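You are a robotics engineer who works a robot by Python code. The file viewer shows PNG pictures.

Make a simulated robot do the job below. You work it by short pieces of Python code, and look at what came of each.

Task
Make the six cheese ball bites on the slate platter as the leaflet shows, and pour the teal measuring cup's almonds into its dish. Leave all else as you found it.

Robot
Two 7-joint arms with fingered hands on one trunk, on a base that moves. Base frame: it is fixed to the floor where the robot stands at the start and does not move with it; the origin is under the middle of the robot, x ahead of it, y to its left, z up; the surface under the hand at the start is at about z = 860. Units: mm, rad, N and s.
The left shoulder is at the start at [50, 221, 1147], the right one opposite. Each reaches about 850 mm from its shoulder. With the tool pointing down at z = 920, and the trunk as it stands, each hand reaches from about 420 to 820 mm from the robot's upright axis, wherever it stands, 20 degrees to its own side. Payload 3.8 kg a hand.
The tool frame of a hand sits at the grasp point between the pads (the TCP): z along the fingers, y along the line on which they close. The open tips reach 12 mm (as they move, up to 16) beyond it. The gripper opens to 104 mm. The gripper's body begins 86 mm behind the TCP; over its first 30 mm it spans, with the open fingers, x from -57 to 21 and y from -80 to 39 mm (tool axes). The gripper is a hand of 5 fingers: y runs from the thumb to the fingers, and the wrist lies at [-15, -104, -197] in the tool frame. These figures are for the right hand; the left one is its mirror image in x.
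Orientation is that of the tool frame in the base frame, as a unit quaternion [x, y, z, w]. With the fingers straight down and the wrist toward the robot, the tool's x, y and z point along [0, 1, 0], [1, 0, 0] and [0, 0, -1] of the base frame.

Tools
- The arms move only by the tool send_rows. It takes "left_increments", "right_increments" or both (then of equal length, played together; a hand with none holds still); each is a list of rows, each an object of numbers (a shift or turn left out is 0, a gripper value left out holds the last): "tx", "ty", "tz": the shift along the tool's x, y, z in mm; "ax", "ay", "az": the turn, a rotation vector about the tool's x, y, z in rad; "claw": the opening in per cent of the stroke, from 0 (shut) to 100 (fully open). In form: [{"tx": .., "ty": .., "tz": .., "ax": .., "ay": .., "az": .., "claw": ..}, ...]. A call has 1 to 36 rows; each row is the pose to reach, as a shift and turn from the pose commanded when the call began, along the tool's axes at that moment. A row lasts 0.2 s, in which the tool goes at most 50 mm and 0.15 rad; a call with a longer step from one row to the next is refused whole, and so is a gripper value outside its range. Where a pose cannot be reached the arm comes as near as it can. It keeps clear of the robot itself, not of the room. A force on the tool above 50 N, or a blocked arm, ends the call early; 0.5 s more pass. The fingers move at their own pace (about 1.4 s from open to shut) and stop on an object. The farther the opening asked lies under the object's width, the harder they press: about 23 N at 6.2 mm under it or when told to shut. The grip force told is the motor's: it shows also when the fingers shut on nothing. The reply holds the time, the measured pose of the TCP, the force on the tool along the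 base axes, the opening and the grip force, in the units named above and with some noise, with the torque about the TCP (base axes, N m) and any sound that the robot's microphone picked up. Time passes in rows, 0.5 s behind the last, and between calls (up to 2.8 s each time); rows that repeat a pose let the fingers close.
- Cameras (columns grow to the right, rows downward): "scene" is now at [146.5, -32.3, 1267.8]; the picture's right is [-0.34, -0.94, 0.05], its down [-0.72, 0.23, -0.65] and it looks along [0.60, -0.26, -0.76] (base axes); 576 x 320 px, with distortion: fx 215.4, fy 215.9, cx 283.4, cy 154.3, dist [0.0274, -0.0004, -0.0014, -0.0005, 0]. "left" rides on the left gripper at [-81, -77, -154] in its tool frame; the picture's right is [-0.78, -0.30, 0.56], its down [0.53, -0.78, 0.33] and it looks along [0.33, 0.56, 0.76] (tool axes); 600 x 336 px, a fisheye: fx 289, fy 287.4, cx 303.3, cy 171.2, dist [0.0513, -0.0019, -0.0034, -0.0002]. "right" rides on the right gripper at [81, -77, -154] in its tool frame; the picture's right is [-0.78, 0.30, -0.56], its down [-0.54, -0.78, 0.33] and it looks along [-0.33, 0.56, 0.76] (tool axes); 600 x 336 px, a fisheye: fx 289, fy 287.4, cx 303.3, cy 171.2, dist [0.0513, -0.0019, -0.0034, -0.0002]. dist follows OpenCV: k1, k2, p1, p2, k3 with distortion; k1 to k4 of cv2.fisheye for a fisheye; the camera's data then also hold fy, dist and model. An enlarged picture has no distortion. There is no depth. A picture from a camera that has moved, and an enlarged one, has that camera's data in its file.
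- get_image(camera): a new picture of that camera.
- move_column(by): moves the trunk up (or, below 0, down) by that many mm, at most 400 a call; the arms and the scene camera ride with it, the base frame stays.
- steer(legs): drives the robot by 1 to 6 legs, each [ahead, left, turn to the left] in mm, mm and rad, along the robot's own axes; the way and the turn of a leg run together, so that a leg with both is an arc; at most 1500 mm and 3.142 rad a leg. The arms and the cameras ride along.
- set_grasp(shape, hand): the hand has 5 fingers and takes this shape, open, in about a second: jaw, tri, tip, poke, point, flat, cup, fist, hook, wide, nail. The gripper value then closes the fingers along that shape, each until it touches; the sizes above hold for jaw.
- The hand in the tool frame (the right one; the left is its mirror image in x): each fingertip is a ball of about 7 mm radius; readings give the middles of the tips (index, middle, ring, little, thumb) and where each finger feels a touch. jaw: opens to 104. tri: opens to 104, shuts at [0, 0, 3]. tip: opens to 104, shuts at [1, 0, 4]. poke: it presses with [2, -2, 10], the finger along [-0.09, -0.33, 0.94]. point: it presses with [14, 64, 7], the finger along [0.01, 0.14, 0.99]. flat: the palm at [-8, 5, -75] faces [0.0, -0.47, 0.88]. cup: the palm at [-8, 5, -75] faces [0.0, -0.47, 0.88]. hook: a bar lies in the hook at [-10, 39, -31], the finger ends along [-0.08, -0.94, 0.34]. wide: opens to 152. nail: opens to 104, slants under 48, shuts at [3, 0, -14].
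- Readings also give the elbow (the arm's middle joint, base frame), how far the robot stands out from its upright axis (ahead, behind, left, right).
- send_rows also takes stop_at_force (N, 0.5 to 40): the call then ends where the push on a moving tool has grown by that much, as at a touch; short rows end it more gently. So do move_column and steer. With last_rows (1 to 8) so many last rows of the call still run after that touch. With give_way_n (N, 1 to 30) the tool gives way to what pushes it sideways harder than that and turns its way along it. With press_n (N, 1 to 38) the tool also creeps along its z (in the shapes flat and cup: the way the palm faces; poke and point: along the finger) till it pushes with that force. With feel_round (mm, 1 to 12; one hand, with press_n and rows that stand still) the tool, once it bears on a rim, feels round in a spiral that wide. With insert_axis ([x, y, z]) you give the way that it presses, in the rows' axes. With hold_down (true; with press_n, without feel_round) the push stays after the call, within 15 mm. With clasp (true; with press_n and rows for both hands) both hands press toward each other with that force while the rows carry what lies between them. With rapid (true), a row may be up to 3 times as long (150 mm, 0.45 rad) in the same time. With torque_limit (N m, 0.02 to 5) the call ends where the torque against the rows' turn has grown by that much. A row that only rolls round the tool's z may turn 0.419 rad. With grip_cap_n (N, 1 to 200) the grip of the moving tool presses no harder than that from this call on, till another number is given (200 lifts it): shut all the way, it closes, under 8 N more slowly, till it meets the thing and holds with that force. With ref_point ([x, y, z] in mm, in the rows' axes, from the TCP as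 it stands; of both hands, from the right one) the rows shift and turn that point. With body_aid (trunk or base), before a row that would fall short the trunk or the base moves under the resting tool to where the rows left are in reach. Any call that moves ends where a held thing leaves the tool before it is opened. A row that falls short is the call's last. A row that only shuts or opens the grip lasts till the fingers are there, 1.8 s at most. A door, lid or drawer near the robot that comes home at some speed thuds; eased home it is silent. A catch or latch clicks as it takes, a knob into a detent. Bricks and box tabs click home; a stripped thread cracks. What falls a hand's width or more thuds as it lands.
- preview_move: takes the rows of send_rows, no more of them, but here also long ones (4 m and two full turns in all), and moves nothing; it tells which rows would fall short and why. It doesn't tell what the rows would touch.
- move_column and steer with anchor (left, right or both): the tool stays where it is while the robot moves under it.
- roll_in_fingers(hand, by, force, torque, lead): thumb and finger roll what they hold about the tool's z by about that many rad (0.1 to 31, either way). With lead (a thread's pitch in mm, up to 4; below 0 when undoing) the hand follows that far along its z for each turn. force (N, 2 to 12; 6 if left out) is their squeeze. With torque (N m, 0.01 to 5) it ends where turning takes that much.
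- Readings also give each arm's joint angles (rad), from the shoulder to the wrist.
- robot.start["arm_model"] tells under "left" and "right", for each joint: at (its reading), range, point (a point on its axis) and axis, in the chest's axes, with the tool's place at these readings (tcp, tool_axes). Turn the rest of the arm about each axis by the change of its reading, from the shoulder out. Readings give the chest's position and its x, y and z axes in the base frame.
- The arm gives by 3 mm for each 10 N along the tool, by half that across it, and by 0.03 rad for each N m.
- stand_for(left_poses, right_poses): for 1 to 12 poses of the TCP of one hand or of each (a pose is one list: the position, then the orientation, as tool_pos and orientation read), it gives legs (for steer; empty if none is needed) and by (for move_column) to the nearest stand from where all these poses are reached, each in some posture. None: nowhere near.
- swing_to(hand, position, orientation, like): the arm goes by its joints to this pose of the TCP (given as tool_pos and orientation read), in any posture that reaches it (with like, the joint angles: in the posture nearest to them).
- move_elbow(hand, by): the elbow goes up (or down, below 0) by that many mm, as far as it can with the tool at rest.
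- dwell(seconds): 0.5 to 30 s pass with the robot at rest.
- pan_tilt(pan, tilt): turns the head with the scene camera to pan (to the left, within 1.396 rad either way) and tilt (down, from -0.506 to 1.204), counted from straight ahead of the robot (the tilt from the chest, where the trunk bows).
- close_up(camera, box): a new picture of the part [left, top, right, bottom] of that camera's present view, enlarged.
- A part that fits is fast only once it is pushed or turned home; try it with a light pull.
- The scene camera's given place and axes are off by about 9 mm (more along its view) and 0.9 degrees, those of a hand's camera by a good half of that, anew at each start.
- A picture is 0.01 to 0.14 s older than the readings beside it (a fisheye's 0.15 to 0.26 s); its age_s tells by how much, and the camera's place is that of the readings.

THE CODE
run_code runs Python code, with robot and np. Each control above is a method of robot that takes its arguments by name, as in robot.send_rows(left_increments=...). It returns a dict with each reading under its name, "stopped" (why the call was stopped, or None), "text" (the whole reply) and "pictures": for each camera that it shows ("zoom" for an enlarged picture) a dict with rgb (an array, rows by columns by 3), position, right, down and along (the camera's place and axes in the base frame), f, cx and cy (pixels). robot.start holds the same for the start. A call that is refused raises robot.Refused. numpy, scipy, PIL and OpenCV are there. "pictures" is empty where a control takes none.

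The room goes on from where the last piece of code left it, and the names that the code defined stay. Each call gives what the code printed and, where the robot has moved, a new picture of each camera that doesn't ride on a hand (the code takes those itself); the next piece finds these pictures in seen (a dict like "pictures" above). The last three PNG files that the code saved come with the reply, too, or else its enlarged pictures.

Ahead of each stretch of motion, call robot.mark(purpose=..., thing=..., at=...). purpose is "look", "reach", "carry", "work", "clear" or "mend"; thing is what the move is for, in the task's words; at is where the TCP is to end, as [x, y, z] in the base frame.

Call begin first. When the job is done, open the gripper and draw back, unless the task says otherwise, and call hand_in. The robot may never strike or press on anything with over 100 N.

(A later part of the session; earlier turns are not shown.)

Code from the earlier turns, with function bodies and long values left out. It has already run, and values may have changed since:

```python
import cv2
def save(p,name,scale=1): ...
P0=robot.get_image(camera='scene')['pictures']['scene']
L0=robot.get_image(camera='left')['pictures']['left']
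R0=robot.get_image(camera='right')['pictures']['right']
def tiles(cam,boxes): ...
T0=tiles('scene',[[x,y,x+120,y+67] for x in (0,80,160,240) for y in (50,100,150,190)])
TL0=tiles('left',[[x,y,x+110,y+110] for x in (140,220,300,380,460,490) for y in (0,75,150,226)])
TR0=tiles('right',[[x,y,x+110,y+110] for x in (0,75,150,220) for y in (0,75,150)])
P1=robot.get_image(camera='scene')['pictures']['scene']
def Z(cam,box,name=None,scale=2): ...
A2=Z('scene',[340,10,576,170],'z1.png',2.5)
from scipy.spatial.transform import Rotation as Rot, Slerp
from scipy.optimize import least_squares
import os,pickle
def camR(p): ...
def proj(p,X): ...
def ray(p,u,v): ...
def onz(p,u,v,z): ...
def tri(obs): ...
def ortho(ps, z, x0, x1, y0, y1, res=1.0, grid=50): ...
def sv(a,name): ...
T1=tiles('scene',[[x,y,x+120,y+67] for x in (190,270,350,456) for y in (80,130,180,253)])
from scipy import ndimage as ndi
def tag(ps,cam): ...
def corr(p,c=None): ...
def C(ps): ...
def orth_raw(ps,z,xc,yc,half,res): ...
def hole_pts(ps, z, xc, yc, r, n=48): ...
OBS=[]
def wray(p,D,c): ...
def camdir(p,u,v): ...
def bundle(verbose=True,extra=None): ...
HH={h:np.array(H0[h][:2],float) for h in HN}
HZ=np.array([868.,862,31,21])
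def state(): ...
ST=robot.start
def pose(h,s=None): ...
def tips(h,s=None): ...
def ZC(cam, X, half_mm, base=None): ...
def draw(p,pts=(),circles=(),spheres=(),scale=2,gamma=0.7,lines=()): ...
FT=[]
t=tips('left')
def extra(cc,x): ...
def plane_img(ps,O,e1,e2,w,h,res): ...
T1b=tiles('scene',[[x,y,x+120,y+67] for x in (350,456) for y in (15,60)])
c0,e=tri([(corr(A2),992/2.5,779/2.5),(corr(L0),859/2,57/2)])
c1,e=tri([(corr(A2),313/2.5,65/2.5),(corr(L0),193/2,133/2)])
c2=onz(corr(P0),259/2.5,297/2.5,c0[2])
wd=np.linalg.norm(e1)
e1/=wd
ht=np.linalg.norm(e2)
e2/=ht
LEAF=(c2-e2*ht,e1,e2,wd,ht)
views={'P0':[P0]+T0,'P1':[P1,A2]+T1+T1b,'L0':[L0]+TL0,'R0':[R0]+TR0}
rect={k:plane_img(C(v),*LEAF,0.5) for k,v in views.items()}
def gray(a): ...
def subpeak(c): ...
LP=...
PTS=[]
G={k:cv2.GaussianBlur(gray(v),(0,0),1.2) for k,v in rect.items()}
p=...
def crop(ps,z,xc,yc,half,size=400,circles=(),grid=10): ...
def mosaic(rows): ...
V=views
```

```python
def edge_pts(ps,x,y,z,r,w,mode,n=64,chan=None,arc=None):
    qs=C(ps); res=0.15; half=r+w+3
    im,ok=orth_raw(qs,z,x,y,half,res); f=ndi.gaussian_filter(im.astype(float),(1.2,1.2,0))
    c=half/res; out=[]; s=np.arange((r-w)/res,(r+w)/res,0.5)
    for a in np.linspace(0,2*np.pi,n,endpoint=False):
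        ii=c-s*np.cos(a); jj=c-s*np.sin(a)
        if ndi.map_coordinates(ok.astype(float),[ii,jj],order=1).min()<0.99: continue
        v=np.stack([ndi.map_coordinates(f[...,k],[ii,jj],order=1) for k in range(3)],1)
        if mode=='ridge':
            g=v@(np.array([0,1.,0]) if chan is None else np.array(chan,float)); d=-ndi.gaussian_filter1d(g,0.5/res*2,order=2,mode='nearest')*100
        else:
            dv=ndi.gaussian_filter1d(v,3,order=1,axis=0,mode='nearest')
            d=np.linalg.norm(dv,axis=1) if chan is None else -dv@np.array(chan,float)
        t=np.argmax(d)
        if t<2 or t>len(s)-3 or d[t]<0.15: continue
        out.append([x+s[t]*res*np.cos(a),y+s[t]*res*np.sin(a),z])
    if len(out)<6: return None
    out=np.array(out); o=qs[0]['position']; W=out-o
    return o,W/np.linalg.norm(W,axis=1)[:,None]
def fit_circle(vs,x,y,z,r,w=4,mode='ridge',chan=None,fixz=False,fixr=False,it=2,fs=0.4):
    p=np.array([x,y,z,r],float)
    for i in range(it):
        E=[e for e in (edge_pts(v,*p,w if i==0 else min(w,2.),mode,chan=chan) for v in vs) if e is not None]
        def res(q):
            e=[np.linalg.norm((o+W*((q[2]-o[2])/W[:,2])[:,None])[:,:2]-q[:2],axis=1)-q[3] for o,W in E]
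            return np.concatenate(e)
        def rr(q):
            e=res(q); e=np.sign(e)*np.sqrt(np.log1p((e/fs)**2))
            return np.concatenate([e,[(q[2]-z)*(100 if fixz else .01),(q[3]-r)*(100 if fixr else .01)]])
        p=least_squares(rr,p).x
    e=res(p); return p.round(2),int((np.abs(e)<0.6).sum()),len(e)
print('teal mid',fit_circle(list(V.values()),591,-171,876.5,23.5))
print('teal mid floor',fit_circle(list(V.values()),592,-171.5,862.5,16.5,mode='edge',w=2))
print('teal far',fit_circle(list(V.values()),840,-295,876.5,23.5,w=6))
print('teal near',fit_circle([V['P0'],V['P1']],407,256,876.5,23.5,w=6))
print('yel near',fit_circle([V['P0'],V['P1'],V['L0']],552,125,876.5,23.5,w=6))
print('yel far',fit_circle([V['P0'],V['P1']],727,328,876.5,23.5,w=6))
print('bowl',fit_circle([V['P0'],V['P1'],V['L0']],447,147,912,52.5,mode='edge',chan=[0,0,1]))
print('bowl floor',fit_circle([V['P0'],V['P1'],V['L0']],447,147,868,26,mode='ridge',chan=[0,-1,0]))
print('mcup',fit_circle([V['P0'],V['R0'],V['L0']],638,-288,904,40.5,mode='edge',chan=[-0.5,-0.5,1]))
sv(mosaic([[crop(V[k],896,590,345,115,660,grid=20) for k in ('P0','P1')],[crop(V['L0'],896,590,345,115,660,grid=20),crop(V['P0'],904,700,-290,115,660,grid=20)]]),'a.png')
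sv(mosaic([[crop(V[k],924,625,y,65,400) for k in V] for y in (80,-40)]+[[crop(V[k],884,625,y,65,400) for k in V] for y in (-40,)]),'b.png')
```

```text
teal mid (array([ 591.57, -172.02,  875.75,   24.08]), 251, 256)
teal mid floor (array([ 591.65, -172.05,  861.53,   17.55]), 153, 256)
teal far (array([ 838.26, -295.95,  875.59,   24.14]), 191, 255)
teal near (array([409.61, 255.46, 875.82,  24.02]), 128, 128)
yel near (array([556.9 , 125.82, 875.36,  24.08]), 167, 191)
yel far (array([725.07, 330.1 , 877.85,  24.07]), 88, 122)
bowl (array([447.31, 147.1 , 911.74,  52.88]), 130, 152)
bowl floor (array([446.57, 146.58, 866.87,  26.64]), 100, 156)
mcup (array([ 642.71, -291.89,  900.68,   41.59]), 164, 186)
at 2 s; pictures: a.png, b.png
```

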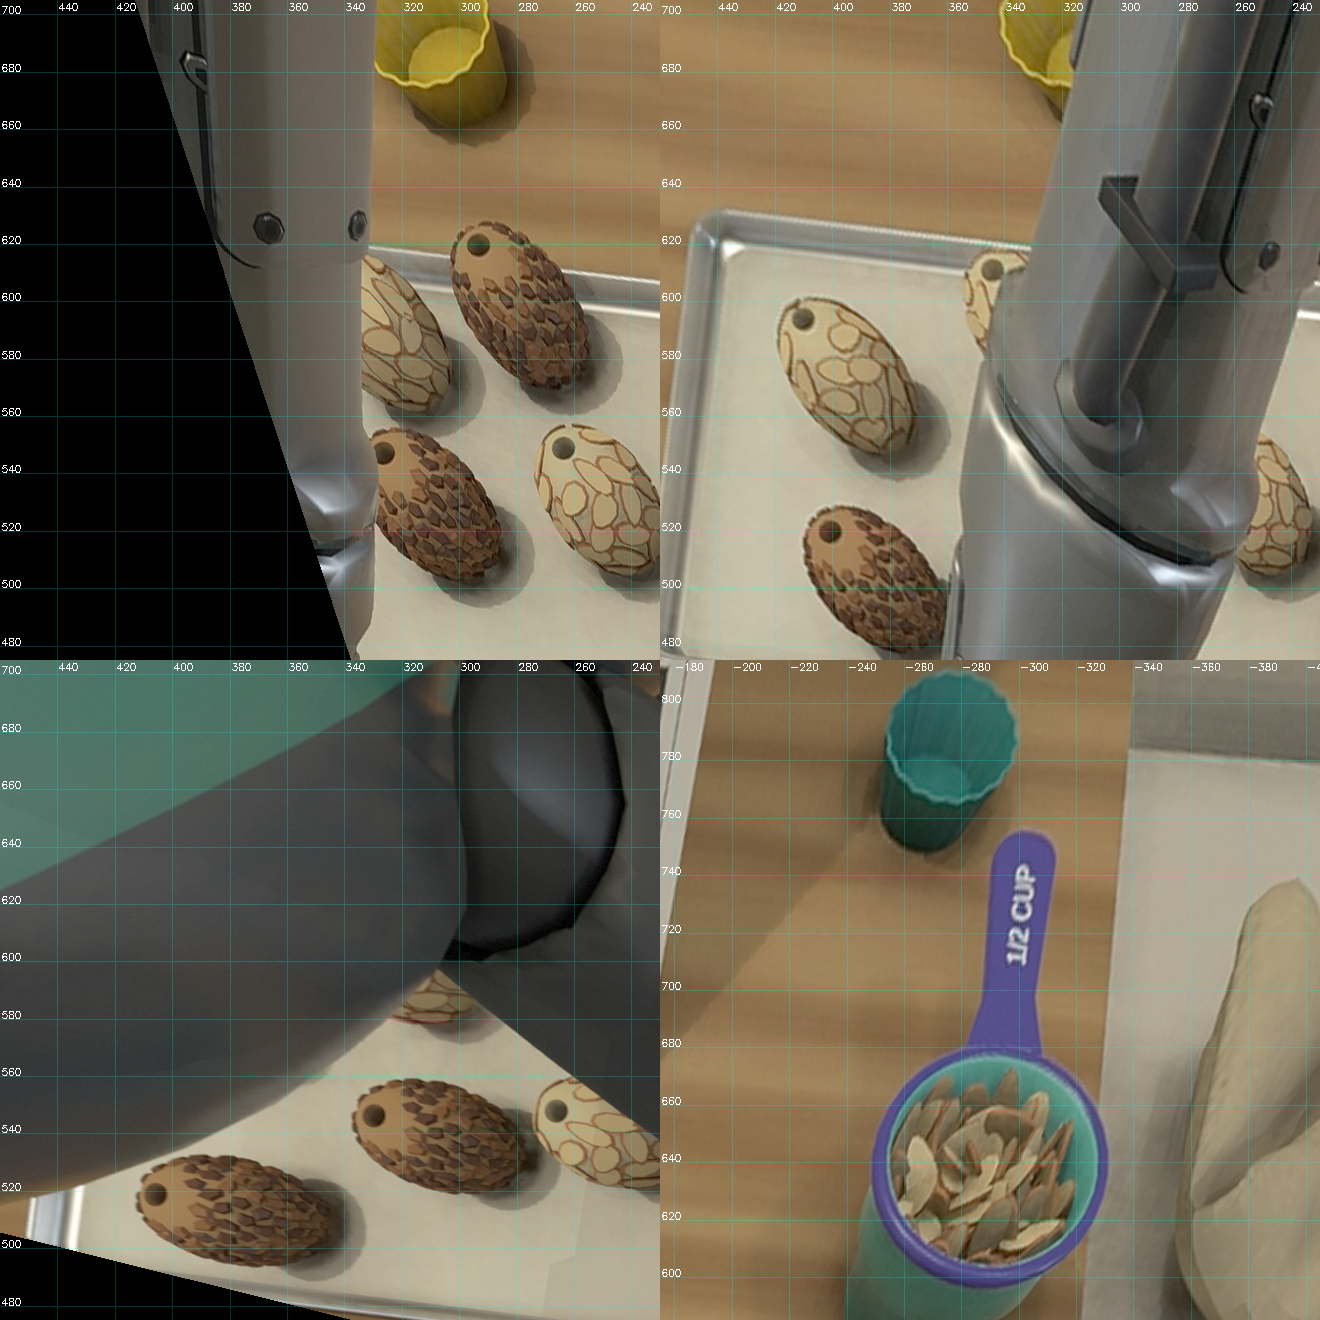

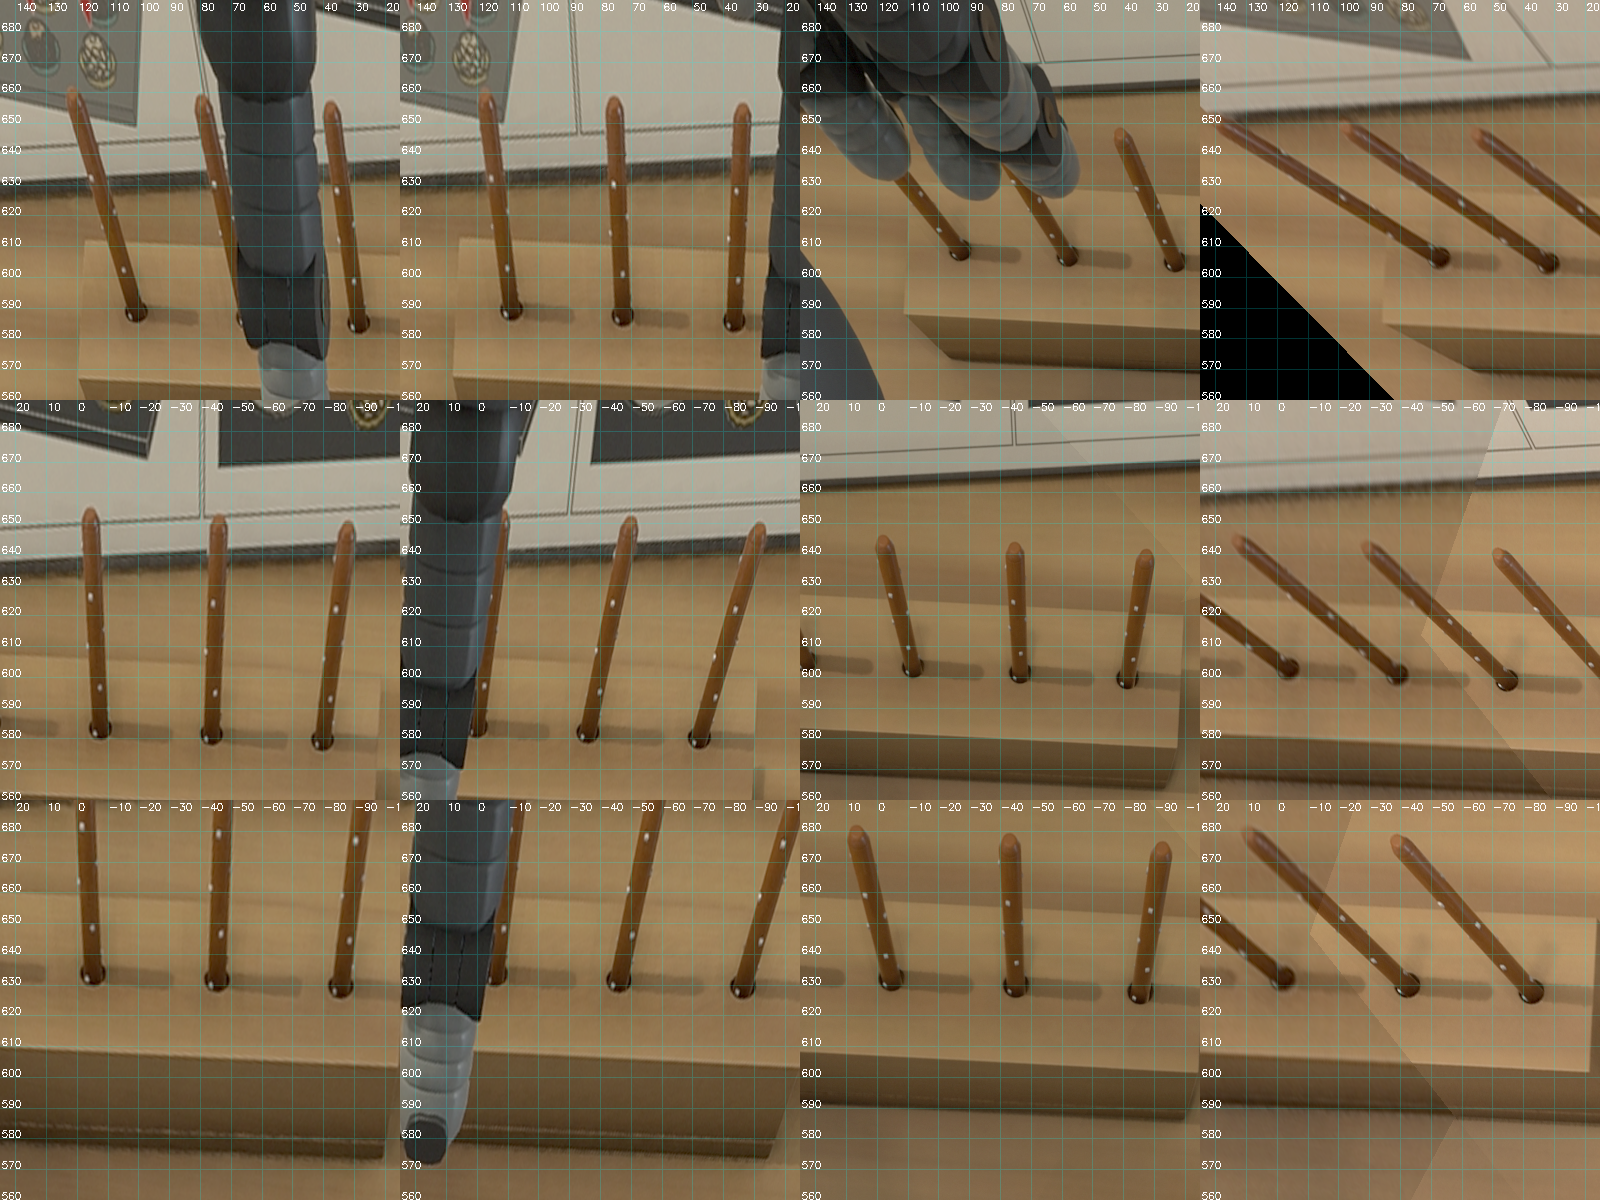

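```python
AM=robot.start['arm_model']
def rotm(a,t): return Rot.from_rotvec(np.array(a)/np.linalg.norm(a)*t).as_matrix()
def chest(s=None):
    s=s or ST; return np.array(s['chest position'],float),np.array(s['chest axes'],float).T
def fk(h,q,ch=None,full=False):
    m=AM[h]; cp,cR=ch or chest(); R=np.eye(3); t=np.zeros(3); P=[];A=[]
    for i in range(7):
        p=np.array(m['point'][i]); a=np.array(m['axis'][i]); a=a/np.linalg.norm(a)
        P.append(cp+cR@(R@p+t)); A.append(cR@R@a)
        th=q[i]-m['at'][i]; K=np.array([[0,-a[2],a[1]],[a[2],0,-a[0]],[-a[1],a[0],0]]); Ri=np.eye(3)+np.sin(th)*K+(1-np.cos(th))*K@K
        t=R@(p-Ri@p)+t; R=R@Ri
    X=cp+cR@(R@np.array(m['tcp'])+t); Rt=cR@R@np.array(m['tool_axes']).T
    return (X,Rt,np.array(P),np.array(A)) if full else (X,Rt)
def ik(h,X,R,q0,ch=None,it=80,center=0.02):
    rg=np.array(AM[h]['range']); q=np.array(q0,float); R=R.as_matrix() if isinstance(R,Rot) else R
    for i in range(it):
        x,Rt,P,A=fk(h,q,ch,True); e=np.concatenate([(X-x)/300,Rot.from_matrix(R@Rt.T).as_rotvec()])
        J=np.vstack([np.cross(A,x-P).T/300,A.T])
        lo=q-rg[:,0]; hi=rg[:,1]-q; g=np.exp(-lo/0.2)-np.exp(-hi/0.2)
        W=np.ones(7); 
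        for k in range(2):
            Jw=J*W; Ji=W[:,None]*(Jw.T@np.linalg.inv(Jw@Jw.T+1e-4*np.eye(6)))
            dq=Ji@e+(np.eye(7)-Ji@J)@(g*W)*center*5
            bad=((q+dq<rg[:,0])|(q+dq>rg[:,1]))&(np.minimum(lo,hi)<0.02)
            if not bad.any(): break
            W[bad]=0
        dq*=min(1,0.3/max(np.abs(dq).max(),1e-9)); q=np.clip(q+dq,rg[:,0],rg[:,1])
        if np.linalg.norm(e)<1e-3 and np.abs(dq).max()<2e-3: break
    x,Rt,P,A=fk(h,q,ch,True)
    return q,np.linalg.norm(X-x),Rot.from_matrix(R@Rt.T).magnitude(),np.minimum(q-rg[:,0],rg[:,1]-q).min(),P
DOWN=Rot.from_matrix(np.array([[0,1,0],[1,0,0],[0,0,-1.]]).T)
def RD(yaw=0,lean=0,roll=0):
    # fingers down, turned by yaw (deg, to the left); lean about tool x, roll about tool y
    return Rot.from_euler('z',yaw,degrees=True)*DOWN*Rot.from_euler('xy',[lean,roll],degrees=True)
for h in ('left','right'):
    print(fk(h,ST[h+'_joint angles'])[0],ST[h+'_tool_pos'])
targets={'bowl':(447,147,900),'D':(477,-16,910),'F1':(431,-108,882),'F3':(419,-255,882),'F3hi':(419,-255,980),'B3':(495,-261,882),'yfar':(727,331,875),'tfar':(838,-296,875),'tnear':(410,255,875),'y3':(420,400,875),'ballL':(595,410,885),'st1':(640,115,930),'st6':(625,-85,930),'tmid':(592,-172,875)}
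for h in ('left','right'):
    print(h)
    for n,X in targets.items():
        s=''
        for yaw in (-90,-60,-45,-30,0,30,45,60,90):
            q,e,a,mg,P=ik(h,np.array(X,float),RD(yaw),ST[h+'_joint angles'])
            s+=f'{yaw}:'+(f'{mg:.2f}/{P[3][2]:.0f} ' if e<1.5 and a<0.01 else '   --     ')
        print(f'{n:6s}',s)
for n in ('tfar','yfar'):
    X=targets[n]
    print(n,robot.stand_for(**{('right' if n=='tfar' else 'left')+'_poses':[list(X)+list(RD(0).as_quat())]}))
```

```text
[ 503.1027   27.0288 1017.6199] [503.6, 27.7, 1016.6]
[ 451.8698 -390.0899 1063.0727] [451.7, -388.8, 1061.5]
left
bowl   -90:0.52/999 -60:0.42/980 -45:0.32/979 -30:0.25/973 0:0.19/983 30:0.23/1097 45:0.30/1184 60:0.31/1217 90:0.15/1244 
D      -90:0.54/990 -60:0.59/968 -45:0.55/962 -30:0.45/958 0:0.28/1018 30:0.35/1183 45:0.35/1214 60:0.31/1224 90:0.21/1226 
F1     -90:0.62/971 -60:0.63/956 -45:0.55/950 -30:0.43/948 0:0.23/1016 30:0.32/1173 45:0.23/1183 60:0.14/1183 90:0.01/1175 
F3     -90:0.27/1041 -60:0.29/1021 -45:0.26/1027 -30:0.21/1040 0:0.04/1076 30:   --     45:   --     60:   --     90:   --     
F3hi   -90:0.27/1102 -60:0.29/1097 -45:0.26/1107 -30:0.21/1125 0:0.04/1183 30:   --     45:   --     60:   --     90:   --     
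B3     -90:0.11/1083 -60:0.21/1061 -45:0.19/1060 -30:0.15/1066 0:   --     30:   --     45:   --     60:   --     90:   --     
yfar   -90:   --     -60:   --     -45:   --     -30:0.23/1103 0:0.80/1038 30:0.76/1036 45:0.68/1047 60:0.44/1078 90:   --     
tfar   -90:   --     -60:   --     -45:   --     -30:   --     0:   --     30:   --     45:   --     60:   --     90:   --     
tnear  -90:0.51/1012 -60:0.39/1031 -45:0.29/1041 -30:0.19/1044 0:0.07/1035 30:0.08/1041 45:0.13/1077 60:0.19/1134 90:0.21/1193 
y3     -90:0.45/1069 -60:0.62/1026 -45:0.62/1014 -30:0.51/1006 0:0.32/1000 30:0.24/1029 45:0.24/1195 60:0.29/1114 90:0.14/1125 
ballL  -90:   --     -60:0.46/1042 -45:0.61/1024 -30:0.73/1015 0:0.79/1004 30:0.58/993 45:0.44/990 60:0.30/993 90:0.18/1081 
st1    -90:0.44/1089 -60:0.60/1030 -45:0.65/1017 -30:0.65/1008 0:0.50/1001 30:0.29/1032 45:0.18/1046 60:0.15/1098 90:0.17/1153 
st6    -90:0.16/1134 -60:0.44/1056 -45:0.45/1043 -30:0.45/1040 0:0.39/1063 30:0.21/1098 45:0.04/1125 60:   --     90:   --     
tmid   -90:   --     -60:0.30/1058 -45:0.32/1050 -30:0.30/1050 0:0.17/1069 30:   --     45:   --     60:   --     90:   --     
right
bowl   -90:   --     -60:   --     -45:   --     -30:   --     0:   --     30:   --     45:   --     60:   --     90:   --     
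D      -90:   --     -60:   --     -45:   --     -30:   --     0:   --     30:0.01/1241 45:0.04/1243 60:0.04/1242 90:0.56/998 
F1     -90:   --     -60:   --     -45:   --     -30:0.00/1227 0:0.14/1248 30:0.21/1255 45:0.28/987 60:0.36/990 90:0.58/991 
F3     -90:0.12/1251 -60:0.24/1256 -45:0.16/1258 -30:0.10/1253 0:0.10/1080 30:0.21/1144 45:0.31/1136 60:0.41/1117 90:0.63/1071 
F3hi   -90:0.14/1302 -60:0.21/1299 -45:0.13/1295 -30:0.08/1289 0:0.07/1222 30:0.19/1171 45:0.29/1154 60:0.39/1126 90:0.46/1075 
B3     -90:0.04/1235 -60:0.16/1247 -45:0.23/1251 -30:0.31/1253 0:0.37/1246 30:0.50/1030 45:0.60/1027 60:0.72/1023 90:0.49/1031 
yfar   -90:   --     -60:   --     -45:   --     -30:   --     0:   --     30:   --     45:   --     60:   --     90:   --     
tfar   -90:   --     -60:   --     -45:   --     -30:   --     0:   --     30:   --     45:   --     60:   --     90:   --     
tnear  -90:   --     -60:   --     -45:   --     -30:   --     0:   --     30:   --     45:   --     60:   --     90:   --     
y3     -90:   --     -60:   --     -45:   --     -30:   --     0:   --     30:   --     45:   --     60:   --     90:   --     
ballL  -90:   --     -60:   --     -45:   --     -30:   --     0:   --     30:   --     45:   --     60:   --     90:   --     
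st1    -90:   --     -60:   --     -45:   --     -30:   --     0:   --     30:   --     45:   --     60:   --     90:   --     
st6    -90:   --     -60:   --     -45:   --     -30:   --     0:   --     30:0.00/1211 45:   --     60:   --     90:   --     
tmid   -90:   --     -60:   --     -45:   --     -30:0.00/1210 0:0.09/1232 30:0.13/1233 45:0.13/1219 60:0.05/1205 90:0.48/1034 
tfar {'stopped': None, 'text': 'legs: [[225.0, 75.0, 0.0]]\nby: 0.0', 'legs': [[225.0, 75.0, 0.0]], 'by': 0.0, 'pictures': {}}
yfar {'stopped': None, 'text': 'legs: [[75.0, 0.0, 0.0]]\nby: -100.0', 'legs': [[75.0, 0.0, 0.0]], 'by': -100.0, 'pictures': {}}
at 2 s; pictures: scene
```

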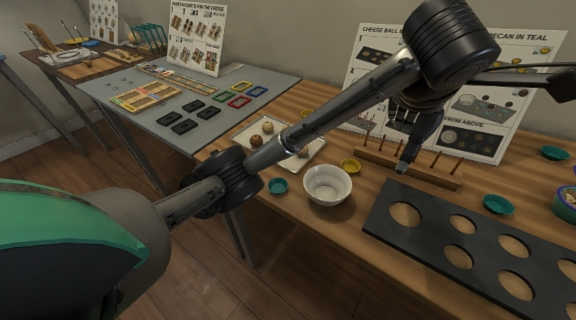

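```python
STROKE={'left':104.,'right':104.}
def upd(r):
    global ST
    ST={**ST,**{k:v for k,v in r.items() if k not in('pictures',)}}
    for k in list(ST):
        if ('touch' in k or 'sound' in k or 'mean' in k) and k not in r: del ST[k]
    return r
KNOWN=set(robot.start)
def show(r,h):
    p,R=pose(h); e=(R*DOWN.inv()).as_rotvec(degrees=True)
    print(f"t={r.get('time_s')} stop={r.get('stopped')} pos={p} rot={e.round(1)} F={r[h+'_wrist_force']} T={r[h+'_torque']} w={r[h+'_width']} g={r[h+'_grip_force']} elbow={r[h+'_elbow']}")
    print('   q',r[h+'_joint angles'],'tips',r[h+'_fingertips'],{k:v for k,v in r.items() if k not in KNOWN})
def rows_for(h,poses,claws=None):
    p0,R0=pose(h); rows=[]
    for i,(X,R) in enumerate(poses):
        t=R0.inv().apply(np.array(X,float)-p0); a=(R0.inv()*R).as_rotvec()
        d=dict(tx=float(t[0]),ty=float(t[1]),tz=float(t[2]),ax=float(a[0]),ay=float(a[1]),az=float(a[2]))
        if claws is not None and claws[i] is not None: d['claw']=float(np.clip(claws[i],0,100))
        rows.append(d)
    return rows
def path(h,wps,R1=None,v=38,w=0.12,blend=25,rspan=(0,1),start=None,ease=2.0,vend=None):
    # rounded polyline through wps, turning to R1 on the way; eased at both ends
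    p0,R0=start or pose(h); R1=R0 if R1 is None else R1
    P=[p0]+[np.array(x,float) for x in wps]; pts=[P[0]]
    for i in range(1,len(P)-1):
        a,b,c=P[i-1],P[i],P[i+1]; la=np.linalg.norm(a-b); lc=np.linalg.norm(c-b)
        if la<1e-6 or lc<1e-6: continue
        A=b+(a-b)/la*min(blend,la*0.5); B=b+(c-b)/lc*min(blend,lc*0.5)
        for t in np.linspace(0,1,10): pts.append((1-t)**2*A+2*t*(1-t)*b+t*t*B)
    pts.append(P[-1]); pts=np.array(pts); s=np.concatenate([[0],np.cumsum(np.linalg.norm(np.diff(pts,axis=0),axis=1)+1e-9)]); L=s[-1]
    rv=(R0.inv()*R1).as_rotvec(); ang=np.linalg.norm(rv)
    u=np.linspace(0,1,400); g=np.clip((u-rspan[0])/(rspan[1]-rspan[0]),0,1); g=0.5*g+0.5*g*g*(3-2*g)
    dt=np.maximum(np.diff(u)*L/v,np.diff(g)*ang/w)+1e-9; T=np.concatenate([[0],np.cumsum(dt)]); Tt=T[-1]
    ta=min(ease,max(Tt,0.5)); n=int(np.ceil(Tt+ta)); tt=np.linspace(0,n,2001)
    vel=np.minimum(1,np.minimum(tt,n-tt)/min(ta,n/2)); cum=np.concatenate([[0],np.cumsum((vel[1:]+vel[:-1])/2)]); cum*=Tt/cum[-1]
    uu=np.interp(np.interp(np.arange(1,n+1),tt,cum),T,u); out=[]
    for k in uu:
        X=np.array([np.interp(k*L,s,pts[:,j]) for j in range(3)]); out.append((X,R0*Rot.from_rotvec(rv*np.interp(k,u,g))))
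    return out
def send(h,poses,width=None,wspan=(0,1),claws=None,check=True,**kw):
    n=len(poses)
    if width is not None:
        w0=ST[h+'_width']; f=np.clip((np.arange(1,n+1)/n-wspan[0])/(wspan[1]-wspan[0]),0,1)
        claws=[None if x<=0 else 100*(w0+(width-w0)*x)/STROKE[h] for x in f]
    rows=rows_for(h,poses,claws)
    if check:
        pv=robot.preview_move(**{h+'_increments':rows})
        if 'short' in pv['text'] and 'no row' not in pv['text'].lower(): print('PREVIEW:',pv['text']); 
        if check=='only': print(pv['text']); return pv
    r=upd(robot.send_rows(**{h+'_increments':rows},**kw)); show(r,h); return r
def pic(cam):
    p=robot.get_image(camera=cam)['pictures'][cam]; p['cam']=cam; return p
pv=send('right',[(np.array([838,-296,880.]),RD(0))],check='only'); print(pv.keys())
pv=send('left',[(np.array([727,331,875.]),RD(0))],check='only')
RB=RD(-45)
pp=path('left',[(445,145,950)],RB)
pv=send('left',pp,check='only')
```

```text
PREVIEW: right hand would fall short: row 1 (row 1: the arm is stretched; short by 80.0 mm and 0.0 rad; no clear posture reaches the last pose from here; it does with the base 100.0 mm ahead and 0.0 to the left and the trunk moved by -150.0; with body_aid the robot looks for a place from which the rows are in reach)
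right fingertips at the last pose, as now bent (base frame): [[896.0, -290.0, 878.0], [897.0, -307.0, 877.0], [897.0, -324.0, 881.0], [895.0, -339.0, 900.0], [779.0, -296.0, 879.0]]
right hand would fall short: row 1 (row 1: the arm is stretched; short by 80.0 mm and 0.0 rad; no clear posture reaches the last pose from here; it does with the base 100.0 mm ahead and 0.0 to the left and the trunk moved by -150.0; with body_aid the robot looks for a place from which the rows are in reach)
right fingertips at the last pose, as now bent (base frame): [[896.0, -290.0, 878.0], [897.0, -307.0, 877.0], [897.0, -324.0, 881.0], [895.0, -339.0, 900.0], [779.0, -296.0, 879.0]]
dict_keys(['stopped', 'text', 'right hand would fall short', 'right fingertips at the last pose, as now bent (base frame)', 'pictures'])
every row is in reach
left fingertips at the last pose, as now bent (base frame): [[785.0, 326.0, 873.0], [786.0, 343.0, 871.0], [787.0, 360.0, 875.0], [784.0, 375.0, 894.0], [668.0, 332.0, 873.0]]
every row is in reach
left fingertips at the last pose, as now bent (base frame): [[482.0, 101.0, 947.0], [494.0, 112.0, 946.0], [507.0, 123.0, 950.0], [516.0, 136.0, 969.0], [403.0, 188.0, 948.0]]
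at 2 s; pictures: scene
```

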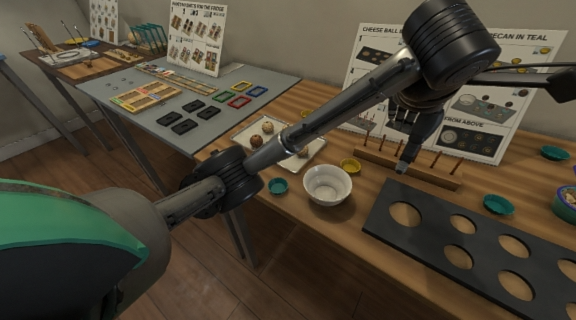

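```python
robot.mark(purpose='reach',thing='dish',at=[445,145,902])
r=upd(robot.set_grasp(shape='wide',hand='left')); show(r,'left'); STROKE['left']=152.
r=send('left',path('left',[(445,145,945)],RB),width=128)
print(r['text'])
save(pic('left'),'l0.png',2)
```

```text
t=2.5 stop=None pos=[ 503.6   27.7 1016.7] rot=[0.1 0.1 0. ] F=[0.1, 0.6, 0.9] T=[-0.02, 0.0, 0.04] w=149.3 g=0.0 elbow=[299.5, 271.8, 1001.8]
   q [1.108, 0.251, -0.745, 1.955, 0.44, -1.993, 0.88] tips [[-5.3, 82.7, -13.0], [11.2, 82.0, -12.3], [27.8, 80.4, -14.2], [45.0, 75.7, -33.6], [-0.2, -82.8, -13.3]] {}
t=4.8 stop=None pos=[446.8 144.8 944.4] rot=[ -0.4  -0.2 -45.1] F=[0.0, 0.2, 0.4] T=[-0.01, 0.03, -0.02] w=127.2 g=0.1 elbow=[174.4, 419.5, 966.2]
   q [0.609, 0.768, -0.325, 2.217, 1.079, -1.524, 0.031] tips [[-6.2, 68.7, -3.0], [10.9, 70.3, -4.2], [26.8, 72.4, -6.6], [44.0, 68.7, -28.5], [0.3, -67.2, -3.0]] {"left joints allow a turn about the tool's z of": [3.316, -1.047]}
time_s: 4.8
left_tool_pos: [446.8, 144.8, 944.4]
left_orientation: [0.924, 0.382, -0.001, 0.004]
left_wrist_force: [0.0, 0.2, 0.4]
left_torque: [-0.01, 0.03, -0.02]
left_width: 127.2
left_grip_force: 0.1
left_shape: wide
left_fingertips: [[-6.2, 68.7, -3.0], [10.9, 70.3, -4.2], [26.8, 72.4, -6.6], [44.0, 68.7, -28.5], [0.3, -67.2, -3.0]]
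left_joint angles: [0.609, 0.768, -0.325, 2.217, 1.079, -1.524, 0.031]
left_elbow: [174.4, 419.5, 966.2]
right_tool_pos: [451.9, -388.5, 1061.5]
right_orientation: [0.707, 0.707, 0.0, 0.0]
right_wrist_force: [0.1, 0.1, 0.0]
right_torque: [0.0, 0.0, -0.02]
right_width: 103.4
right_grip_force: 0.1
right_shape: jaw
right_fingertips: [[6.7, 58.2, 2.4], [-11.6, 59.2, 4.0], [-28.0, 59.1, 0.5], [-43.0, 56.9, -19.5], [0.1, -58.8, 2.2]]
right_joint angles: [0.618, 1.93, -0.304, 2.08, 1.681, -0.99, 0.45]
right_elbow: [33.1, -498.2, 1247.3]
left joints allow a turn about the tool's z of: [3.316, -1.047]
trunk travel left (down, up): [-225.0, 231.0]
robot x, y, heading: [-1.7, 2.0, -0.0]
stands out: [535.0, 316.0, 496.0, 571.0]
chest position: [11.3, -1.4, 1152.9]
chest axes: [[0.99, 0.0, -0.1411], [0.0, 1.0, 0.0001], [0.1411, -0.0001, 0.99]]
head pan, tilt: [0.548, 0.62]
at 5 s; pictures: scene, l0.png
```

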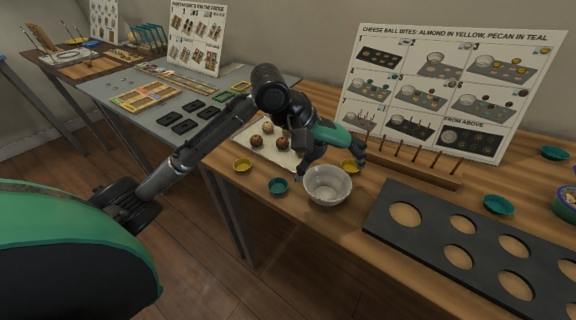

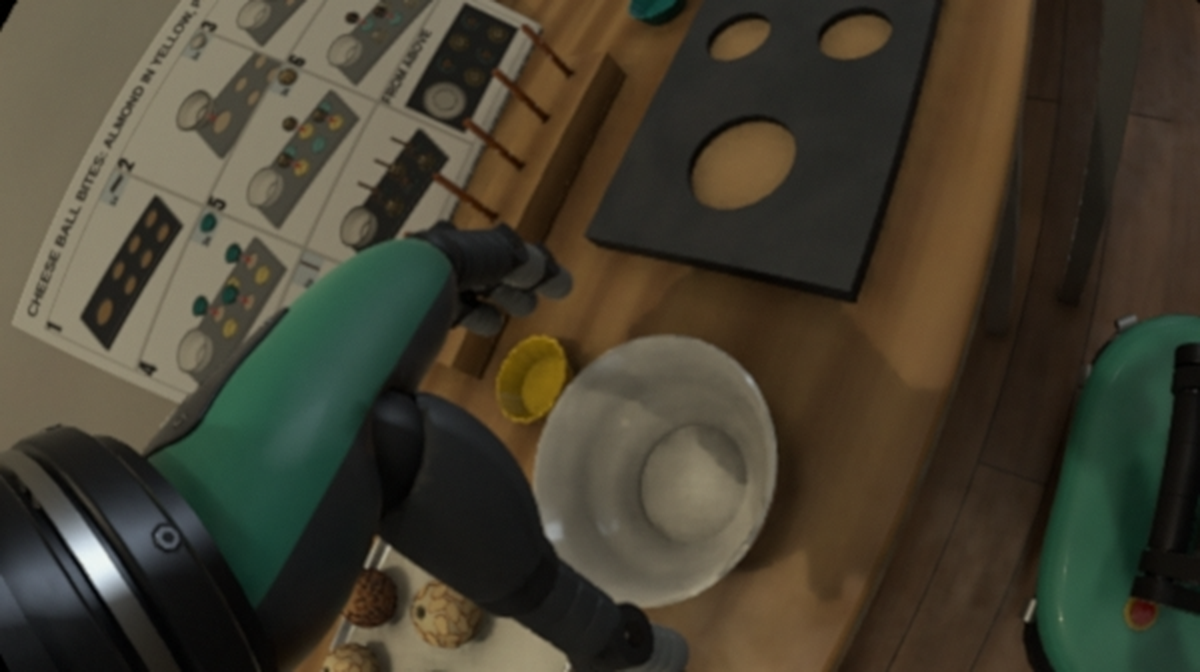

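```python
import glob
def cleanup():
    for f in glob.glob('*_zoom.png'):
        try: os.remove(f)
        except: pass
def pic(cam):
    r=robot.get_image(camera=cam); p=r['pictures'][cam]; p['cam']=cam
    if 'left_tool_pos' in r: upd(r)
    return p
def look(cam,items):
    # base picture + zooms round the given (point, half size)
    b=pic(cam); out=[b]
    for X,hs in items:
        u,v=proj(corr(b),X)[0]; H,W=b['rgb'].shape[:2]
        if 0<u<W and 0<v<H:
            try: out.append(ZC(cam,X,hs,b))
            except Exception as e: print('zoom',e)
    return out
def addholes(name,v,hs):
    for h in hs:
        D=hole_pts(v[1:],HZ[1],*HH[h],31 if h=='D' else 21.5)
        if D is not None: OBS.append((name,v[0],h,D))
r=robot.get_image(camera='left'); print(r.keys())
V['L1']=look('left',[((447,147,900),70),((476,-16,870),45),((507,-114,870),35),((431,-108,870),35),((557,126,870),35),((548,262,885),40),((545,325,885),40),((630,0,910),60),((630,-70,910),60)])
V['P2']=look('scene',[((447,147,900),70),((420,380,870),35),((557,126,870),35),((548,262,885),40),((545,325,885),40),((520,400,885),40),((590,410,885),40),((610,345,885),40),((620,295,885),40),((630,100,910),50),((630,20,910),50),((630,-60,910),50),((727,331,870),35)])
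addholes('L1',V['L1'],['D','B1','F1'])
print('before',fit_circle([V['L1']],447,147,911.7,52.9,mode='edge',chan=[0,0,1],fixz=True))
bundle(extra=extra)
print('bowl L1',fit_circle([V['L1']],447,147,911.7,52.9,mode='edge',chan=[0,0,1],fixz=True))
print('bowl all',fit_circle([V[k] for k in('P0','P1','L1','P2')],447,147,911.7,52.9,mode='edge',chan=[0,0,1]))
print('yel near',fit_circle([V['P0'],V['P1'],V['L1']],557,125,875.7,24.1))
print(onz(corr(V['P2'][0]),242,164,875.7))
sv(mosaic([[crop(V[k],899,570,335,100,660,grid=20) for k in ('P2','L1')],[crop(V['P2'],875.7,420,380,50,660),crop(V['L1'],911.7,447,147,70,660)]]),'a.png')
cleanup()
```

```text
dict_keys(['stopped', 'text', 'taken', 'pictures'])
before (array([448.2 , 146.56, 911.7 ,  53.28]), 52, 63)
{'scene': array([-3.9098, -1.7901, -1.9887, -0.0027,  0.0175, -0.0193]), 'left': array([ 0.9412, -0.5272, -4.0709, -0.0017,  0.0034, -0.0099]), 'right': array([ 1.1877,  0.2845, -0.2308, -0.0048,  0.0026, -0.001 ])}
{'D': array([475.8, -16.5]), 'B1': array([ 505.9, -113.8]), 'B2': array([ 499.8, -187.3]), 'B3': array([ 493.9, -260.8]), 'F1': array([ 430.4, -107.8]), 'F2': array([ 424.4, -181.3]), 'F3': array([ 418.4, -254.8])} [875.8527 869.2599  30.5262  21.5537]
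[('P0', 'D', np.float64(0.11)), ('P0', 'B1', np.float64(0.12)), ('P0', 'B2', np.float64(0.07)), ('P0', 'B3', np.float64(0.11)), ('P0', 'F1', np.float64(0.06)), ('P0', 'F2', np.float64(0.07)), ('P0', 'F3', np.float64(0.09)), ('P1', 'D', np.float64(0.1)), ('P1', 'B1', np.float64(0.06)), ('P1', 'B2', np.float64(0.06)), ('P1', 'B3', np.float64(0.08)), ('P1', 'F1', np.float64(0.07)), ('P1', 'F2', np.float64(0.05)), ('L0', 'D', np.float64(0.14)), ('L0', 'B1', np.float64(0.05)), ('L0', 'B2', np.float64(0.05)), ('L0', 'B3', np.float64(0.05)), ('L0', 'F1', np.float64(0.05)), ('L0', 'F2', np.float64(0.06)), ('R0', 'D', np.float64(0.19)), ('R0', 'B1', np.float64(0.06)), ('R0', 'B2', np.float64(0.05)), ('R0', 'B3', np.float64(0.08)), ('R0', 'F1', np.float64(0.07)), ('R0', 'F2', np.float64(0.09)), ('R0', 'F3', np.float64(0.08)), ('L1', 'D', np.float64(0.09)), ('L1', 'B1', np.float64(0.15)), ('L1', 'F1', np.float64(0.1))]
pts [0.0878 0.2905 0.5194]
sd [0.545 0.669 0.379 0.001 0.001 0.    0.499 0.56  0.602 0.001 0.002 0.001
 0.698 0.57  0.906 0.002 0.002 0.001 0.272 0.264 0.296 0.286 0.32  0.312
 0.341 0.35  0.293 0.28  0.307 0.297 0.331 0.341 0.504 0.516 0.096 0.063]
bowl L1 (array([447.9 , 146.93, 911.7 ,  53.45]), 53, 62)
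bowl all (array([446.8 , 146.62, 912.76,  52.8 ]), 236, 256)
yel near (array([556.86, 125.4 , 875.93,  24.14]), 161, 192)
[424.1389 377.6939 875.7   ]
at 5 s; pictures: a.png
```

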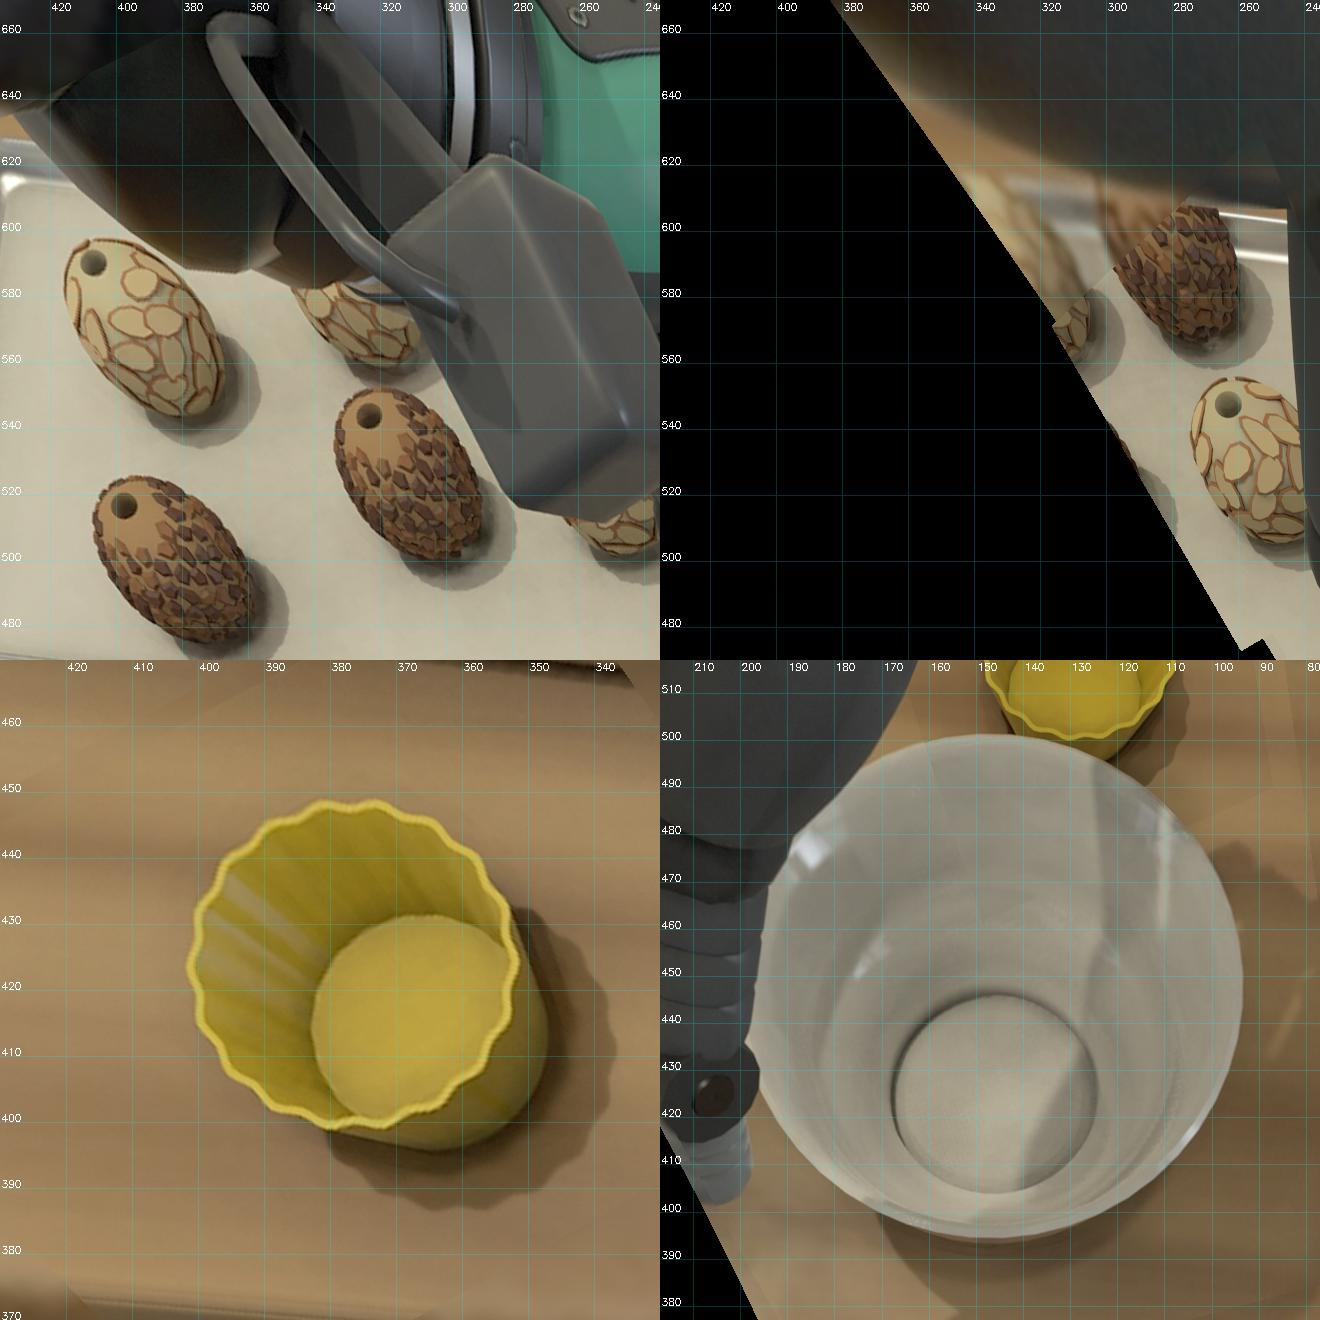

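```python
def grip(h,width,cap=None,n=1,**kw):
    rows=[dict(claw=float(np.clip(100*width/STROKE[h],0,100)))]*n
    if cap: kw['grip_cap_n']=cap
    r=upd(robot.send_rows(**{h+'_increments':rows},**kw)); show(r,h); return r
r=send('left',path('left',[(444.8,144.6,905)],RB,v=20),width=122)
r=grip('left',84,cap=16)
print(r['text'][:900])
```

```text
t=6.2 stop=None pos=[443.1 146.  904.3] rot=[  0.4  -0.1 -45. ] F=[0.1, -0.6, 0.1] T=[0.0, 0.01, 0.02] w=123.5 g=0.1 elbow=[150.9, 420.5, 956.1]
   q [0.506, 0.785, -0.351, 2.215, 1.005, -1.431, 0.0] tips [[-6.3, 65.3, -1.5], [10.8, 68.0, -2.3], [27.0, 67.5, -4.6], [43.2, 65.9, -25.6], [0.4, -63.6, -1.8]] {"left joints allow a turn about the tool's z of": [3.316, -1.222]}
t=7.5 stop=None pos=[443.1 145.9 905.4] rot=[  0.3   0.  -44.8] F=[0.3, 0.0, 3.1] T=[-0.01, 0.07, 0.02] w=98.4 g=16.1 elbow=[153.0, 421.9, 956.7]
   q [0.51, 0.784, -0.353, 2.215, 1.007, -1.435, 0.0] tips [[-6.2, 60.5, 1.9], [11.0, 56.4, 3.5], [26.5, 53.2, 0.6], [42.8, 51.3, -15.9], [-0.5, -57.8, 2.4]] {'left_mean force': [-0.33, 0.08, 1.15], 'left_touch': [[-6.2, 52.9, -7.1], [11.0, 51.9, 2.0], [27.0, 48.5, -5.2], None, [-1.7, -50.0, -6.6]], 'right_mean force': [-0.1, 0.12, -0.06], "left joints allow a turn about the tool's z of": [3.316, -1.222]}
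time_s: 7.5
left_tool_pos: [443.1, 145.9, 905.4]
left_orientation: [0.923, 0.384, 0.002, -0.002]
left_wrist_force: [0.3, 0.0, 3.1]
left_mean force: [-0.33, 0.08, 1.15]
left_torque: [-0.01, 0.07, 0.02]
left_width: 98.4
left_grip_force: 16.1
left_shape: wide
left_fingertips: [[-6.2, 60.5, 1.9], [11.0, 56.4, 3.5], [26.5, 53.2, 0.6], [42.8, 51.3, -15.9], [-0.5, -57.8, 2.4]]
left_touch: [[-6.2, 52.9, -7.1], [11.0, 51.9, 2.0], [27.0, 48.5, -5.2], -, [-1.7, -50.0, -6.6]]
left_joint angles: [0.51, 0.784, -0.353, 2.215, 1.007, -1.435, 0.0]
left_elbow: [153.0, 421.9, 956.7]
right_tool_pos: [451.5, -388.6, 1061.6]
right_orientation: [0.707, 0.707, 0.0, 0.0]
right_wrist_force: [0.6, -0.2, -0.9]
right_mean force: [-0.1, 0.12, -0.06]
right_torque: [-0.01, -0.04, -0.01]
right_width: 103.4
right_grip_force: 0.0
right_shape: jaw
right_fingertips: [[6.7, 58.2, 2.4], [-11.6, 59.2, 4.0], [-28.0, 59.1, 0.5],
at 8 s; pictures: scene
```

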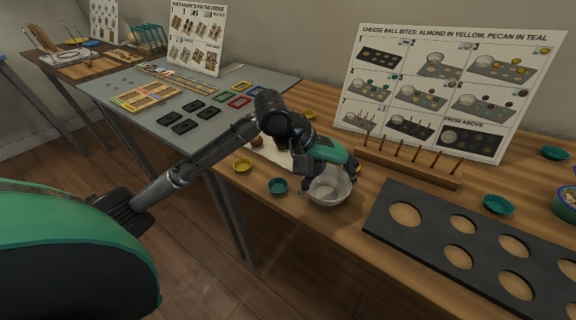

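```python
m1=(np.array([446.8,144.8,944.4]),Rot.from_quat([0.924,0.382,-0.001,0.004]))
CMD={'left':(np.array([445,145,945.])+RB.apply(m1[1].inv().apply(np.array([444.8,144.6,905])-m1[0])),RB*m1[1].inv()*RB),'right':pose('right',robot.start)}
print(CMD['left'][0],(CMD['left'][1]*DOWN.inv()).as_rotvec(degrees=True))
def rows_for(h,poses,claws=None):
    p0,R0=CMD[h]; rows=[]
    for i,(X,R) in enumerate(poses):
        t=R0.inv().apply(np.array(X,float)-p0); a=(R0.inv()*R).as_rotvec()
        d=dict(tx=float(t[0]),ty=float(t[1]),tz=float(t[2]),ax=float(a[0]),ay=float(a[1]),az=float(a[2]))
        if claws is not None and claws[i] is not None: d['claw']=float(np.clip(claws[i],0,100))
        rows.append(d)
    return rows
_path=path
def path(h,wps,R1=None,start=None,**kw): return _path(h,wps,R1,start=start or CMD[h],**kw)
def send(h,poses,width=None,wspan=(0,1),claws=None,check=True,w0=None,**kw):
    n=len(poses)
    if width is not None:
        w0=ST[h+'_width'] if w0 is None else w0; f=np.clip((np.arange(1,n+1)/n-wspan[0])/(wspan[1]-wspan[0]),0,1)
        claws=[None if x<=0 else 100*(w0+(width-w0)*x)/STROKE[h] for x in f]
    rows=rows_for(h,poses,claws)
    if check:
        pv=robot.preview_move(**{h+'_increments':rows})
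        if check=='only': print(pv['text']); return pv
        if 'every row is in reach' not in pv['text']: raise RuntimeError(pv['text'])
    r=upd(robot.send_rows(**{h+'_increments':rows},**kw)); show(r,h)
    CMD[h]=(np.array(poses[-1][0],float),poses[-1][1]) if not r['stopped'] and not kw.get('press_n') else pose(h)
    print('   n',n,'err',(pose(h)[0]-poses[-1][0]).round(1))
    return r
def show(r,h):
    p,R=pose(h); e=(R*DOWN.inv()).as_rotvec(degrees=True)
    print(f"t={r.get('time_s')} stop={r.get('stopped')} pos={p} rot={e.round(1)} F={r[h+'_wrist_force']} T={r[h+'_torque']} w={r[h+'_width']} g={r[h+'_grip_force']} elbow={r[h+'_elbow']}")
    o='right' if h=='left' else 'left'
    print('   q',r[h+'_joint angles'],'tips',r[h+'_fingertips'],{k:v for k,v in r.items() if k not in KNOWN and 'allow' not in k and not k.startswith(o)})
v=look('left',[((447,147,900),70)])
b=fit_circle([v],447,147,912.8,52.8,mode='edge',chan=[0,0,1],fixr=True); print(b)
p,R=pose('left'); off=b[0][:3]-p; print(off)
tgt=np.array([*HH['D'],0])-off*[1,1,0]
robot.mark(purpose='carry',thing='dish',at=[float(tgt[0]),float(tgt[1]),913])
r=send('left',path('left',[(443,146,950),(tgt[0],tgt[1],950),(tgt[0],tgt[1],930)],RB,v=30))
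p,R=pose('left'); B=p+off
v=look('left',[(B,75),((507,-114,870),35),((431,-108,870),35)]); s=look('scene',[(B-[0,0,20],70)])
print(B,fit_circle([v],*B,52.8,mode='edge',chan=[0,0,1],fixr=True),fit_circle([v,s],*B,52.8,mode='edge',chan=[0,0,1]))
print('floor',fit_circle([v,s],B[0],B[1],B[2]-45,26.5,mode='ridge',chan=[0,-1,0]))
cir=[(B,52.8),((*HH['D'],HZ[0]),30.5)]
sv(draw(v[1],circles=cir),'a.png'); sv(draw(s[1],circles=cir),'b.png'); cleanup()
```

```text
[442.9522 145.1187 905.6021] [  0.4158   0.2495 -44.9221]
(array([447.76, 146.5 , 914.03,  52.8 ]), 36, 43)
[4.66 0.6  8.63]
t=10.1 stop=None pos=[470.2 -16.3 929.7] rot=[  0.2  -0.2 -44.8] F=[-0.5, -0.4, -0.7] T=[-0.03, -0.01, 0.03] w=102.6 g=16.2 elbow=[256.2, 307.5, 954.4]
   q [0.888, 0.363, -0.757, 1.993, 0.735, -1.552, 0.253] tips [[-6.4, 59.0, 1.8], [11.2, 56.2, 4.2], [26.9, 52.1, 0.7], [42.8, 51.3, -15.9], [1.5, -58.8, 2.2]] {'left_touch': [[-6.0, 51.9, -5.0], [11.0, 50.7, 1.6], [24.8, 48.4, -3.8], None, [0.1, -50.7, -6.1]]}
   n 10 err [-0.9  0.8 -0.3]
[474.86 -15.7  938.33] (array([471.12, -14.4 , 937.69,  52.8 ]), 30, 47) (array([467.15, -12.88, 944.84,  51.61]), 44, 100)
floor (array([476.  , -11.84, 891.28,  26.37]), 85, 115)
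at 10 s; pictures: scene, a.png, b.png
```

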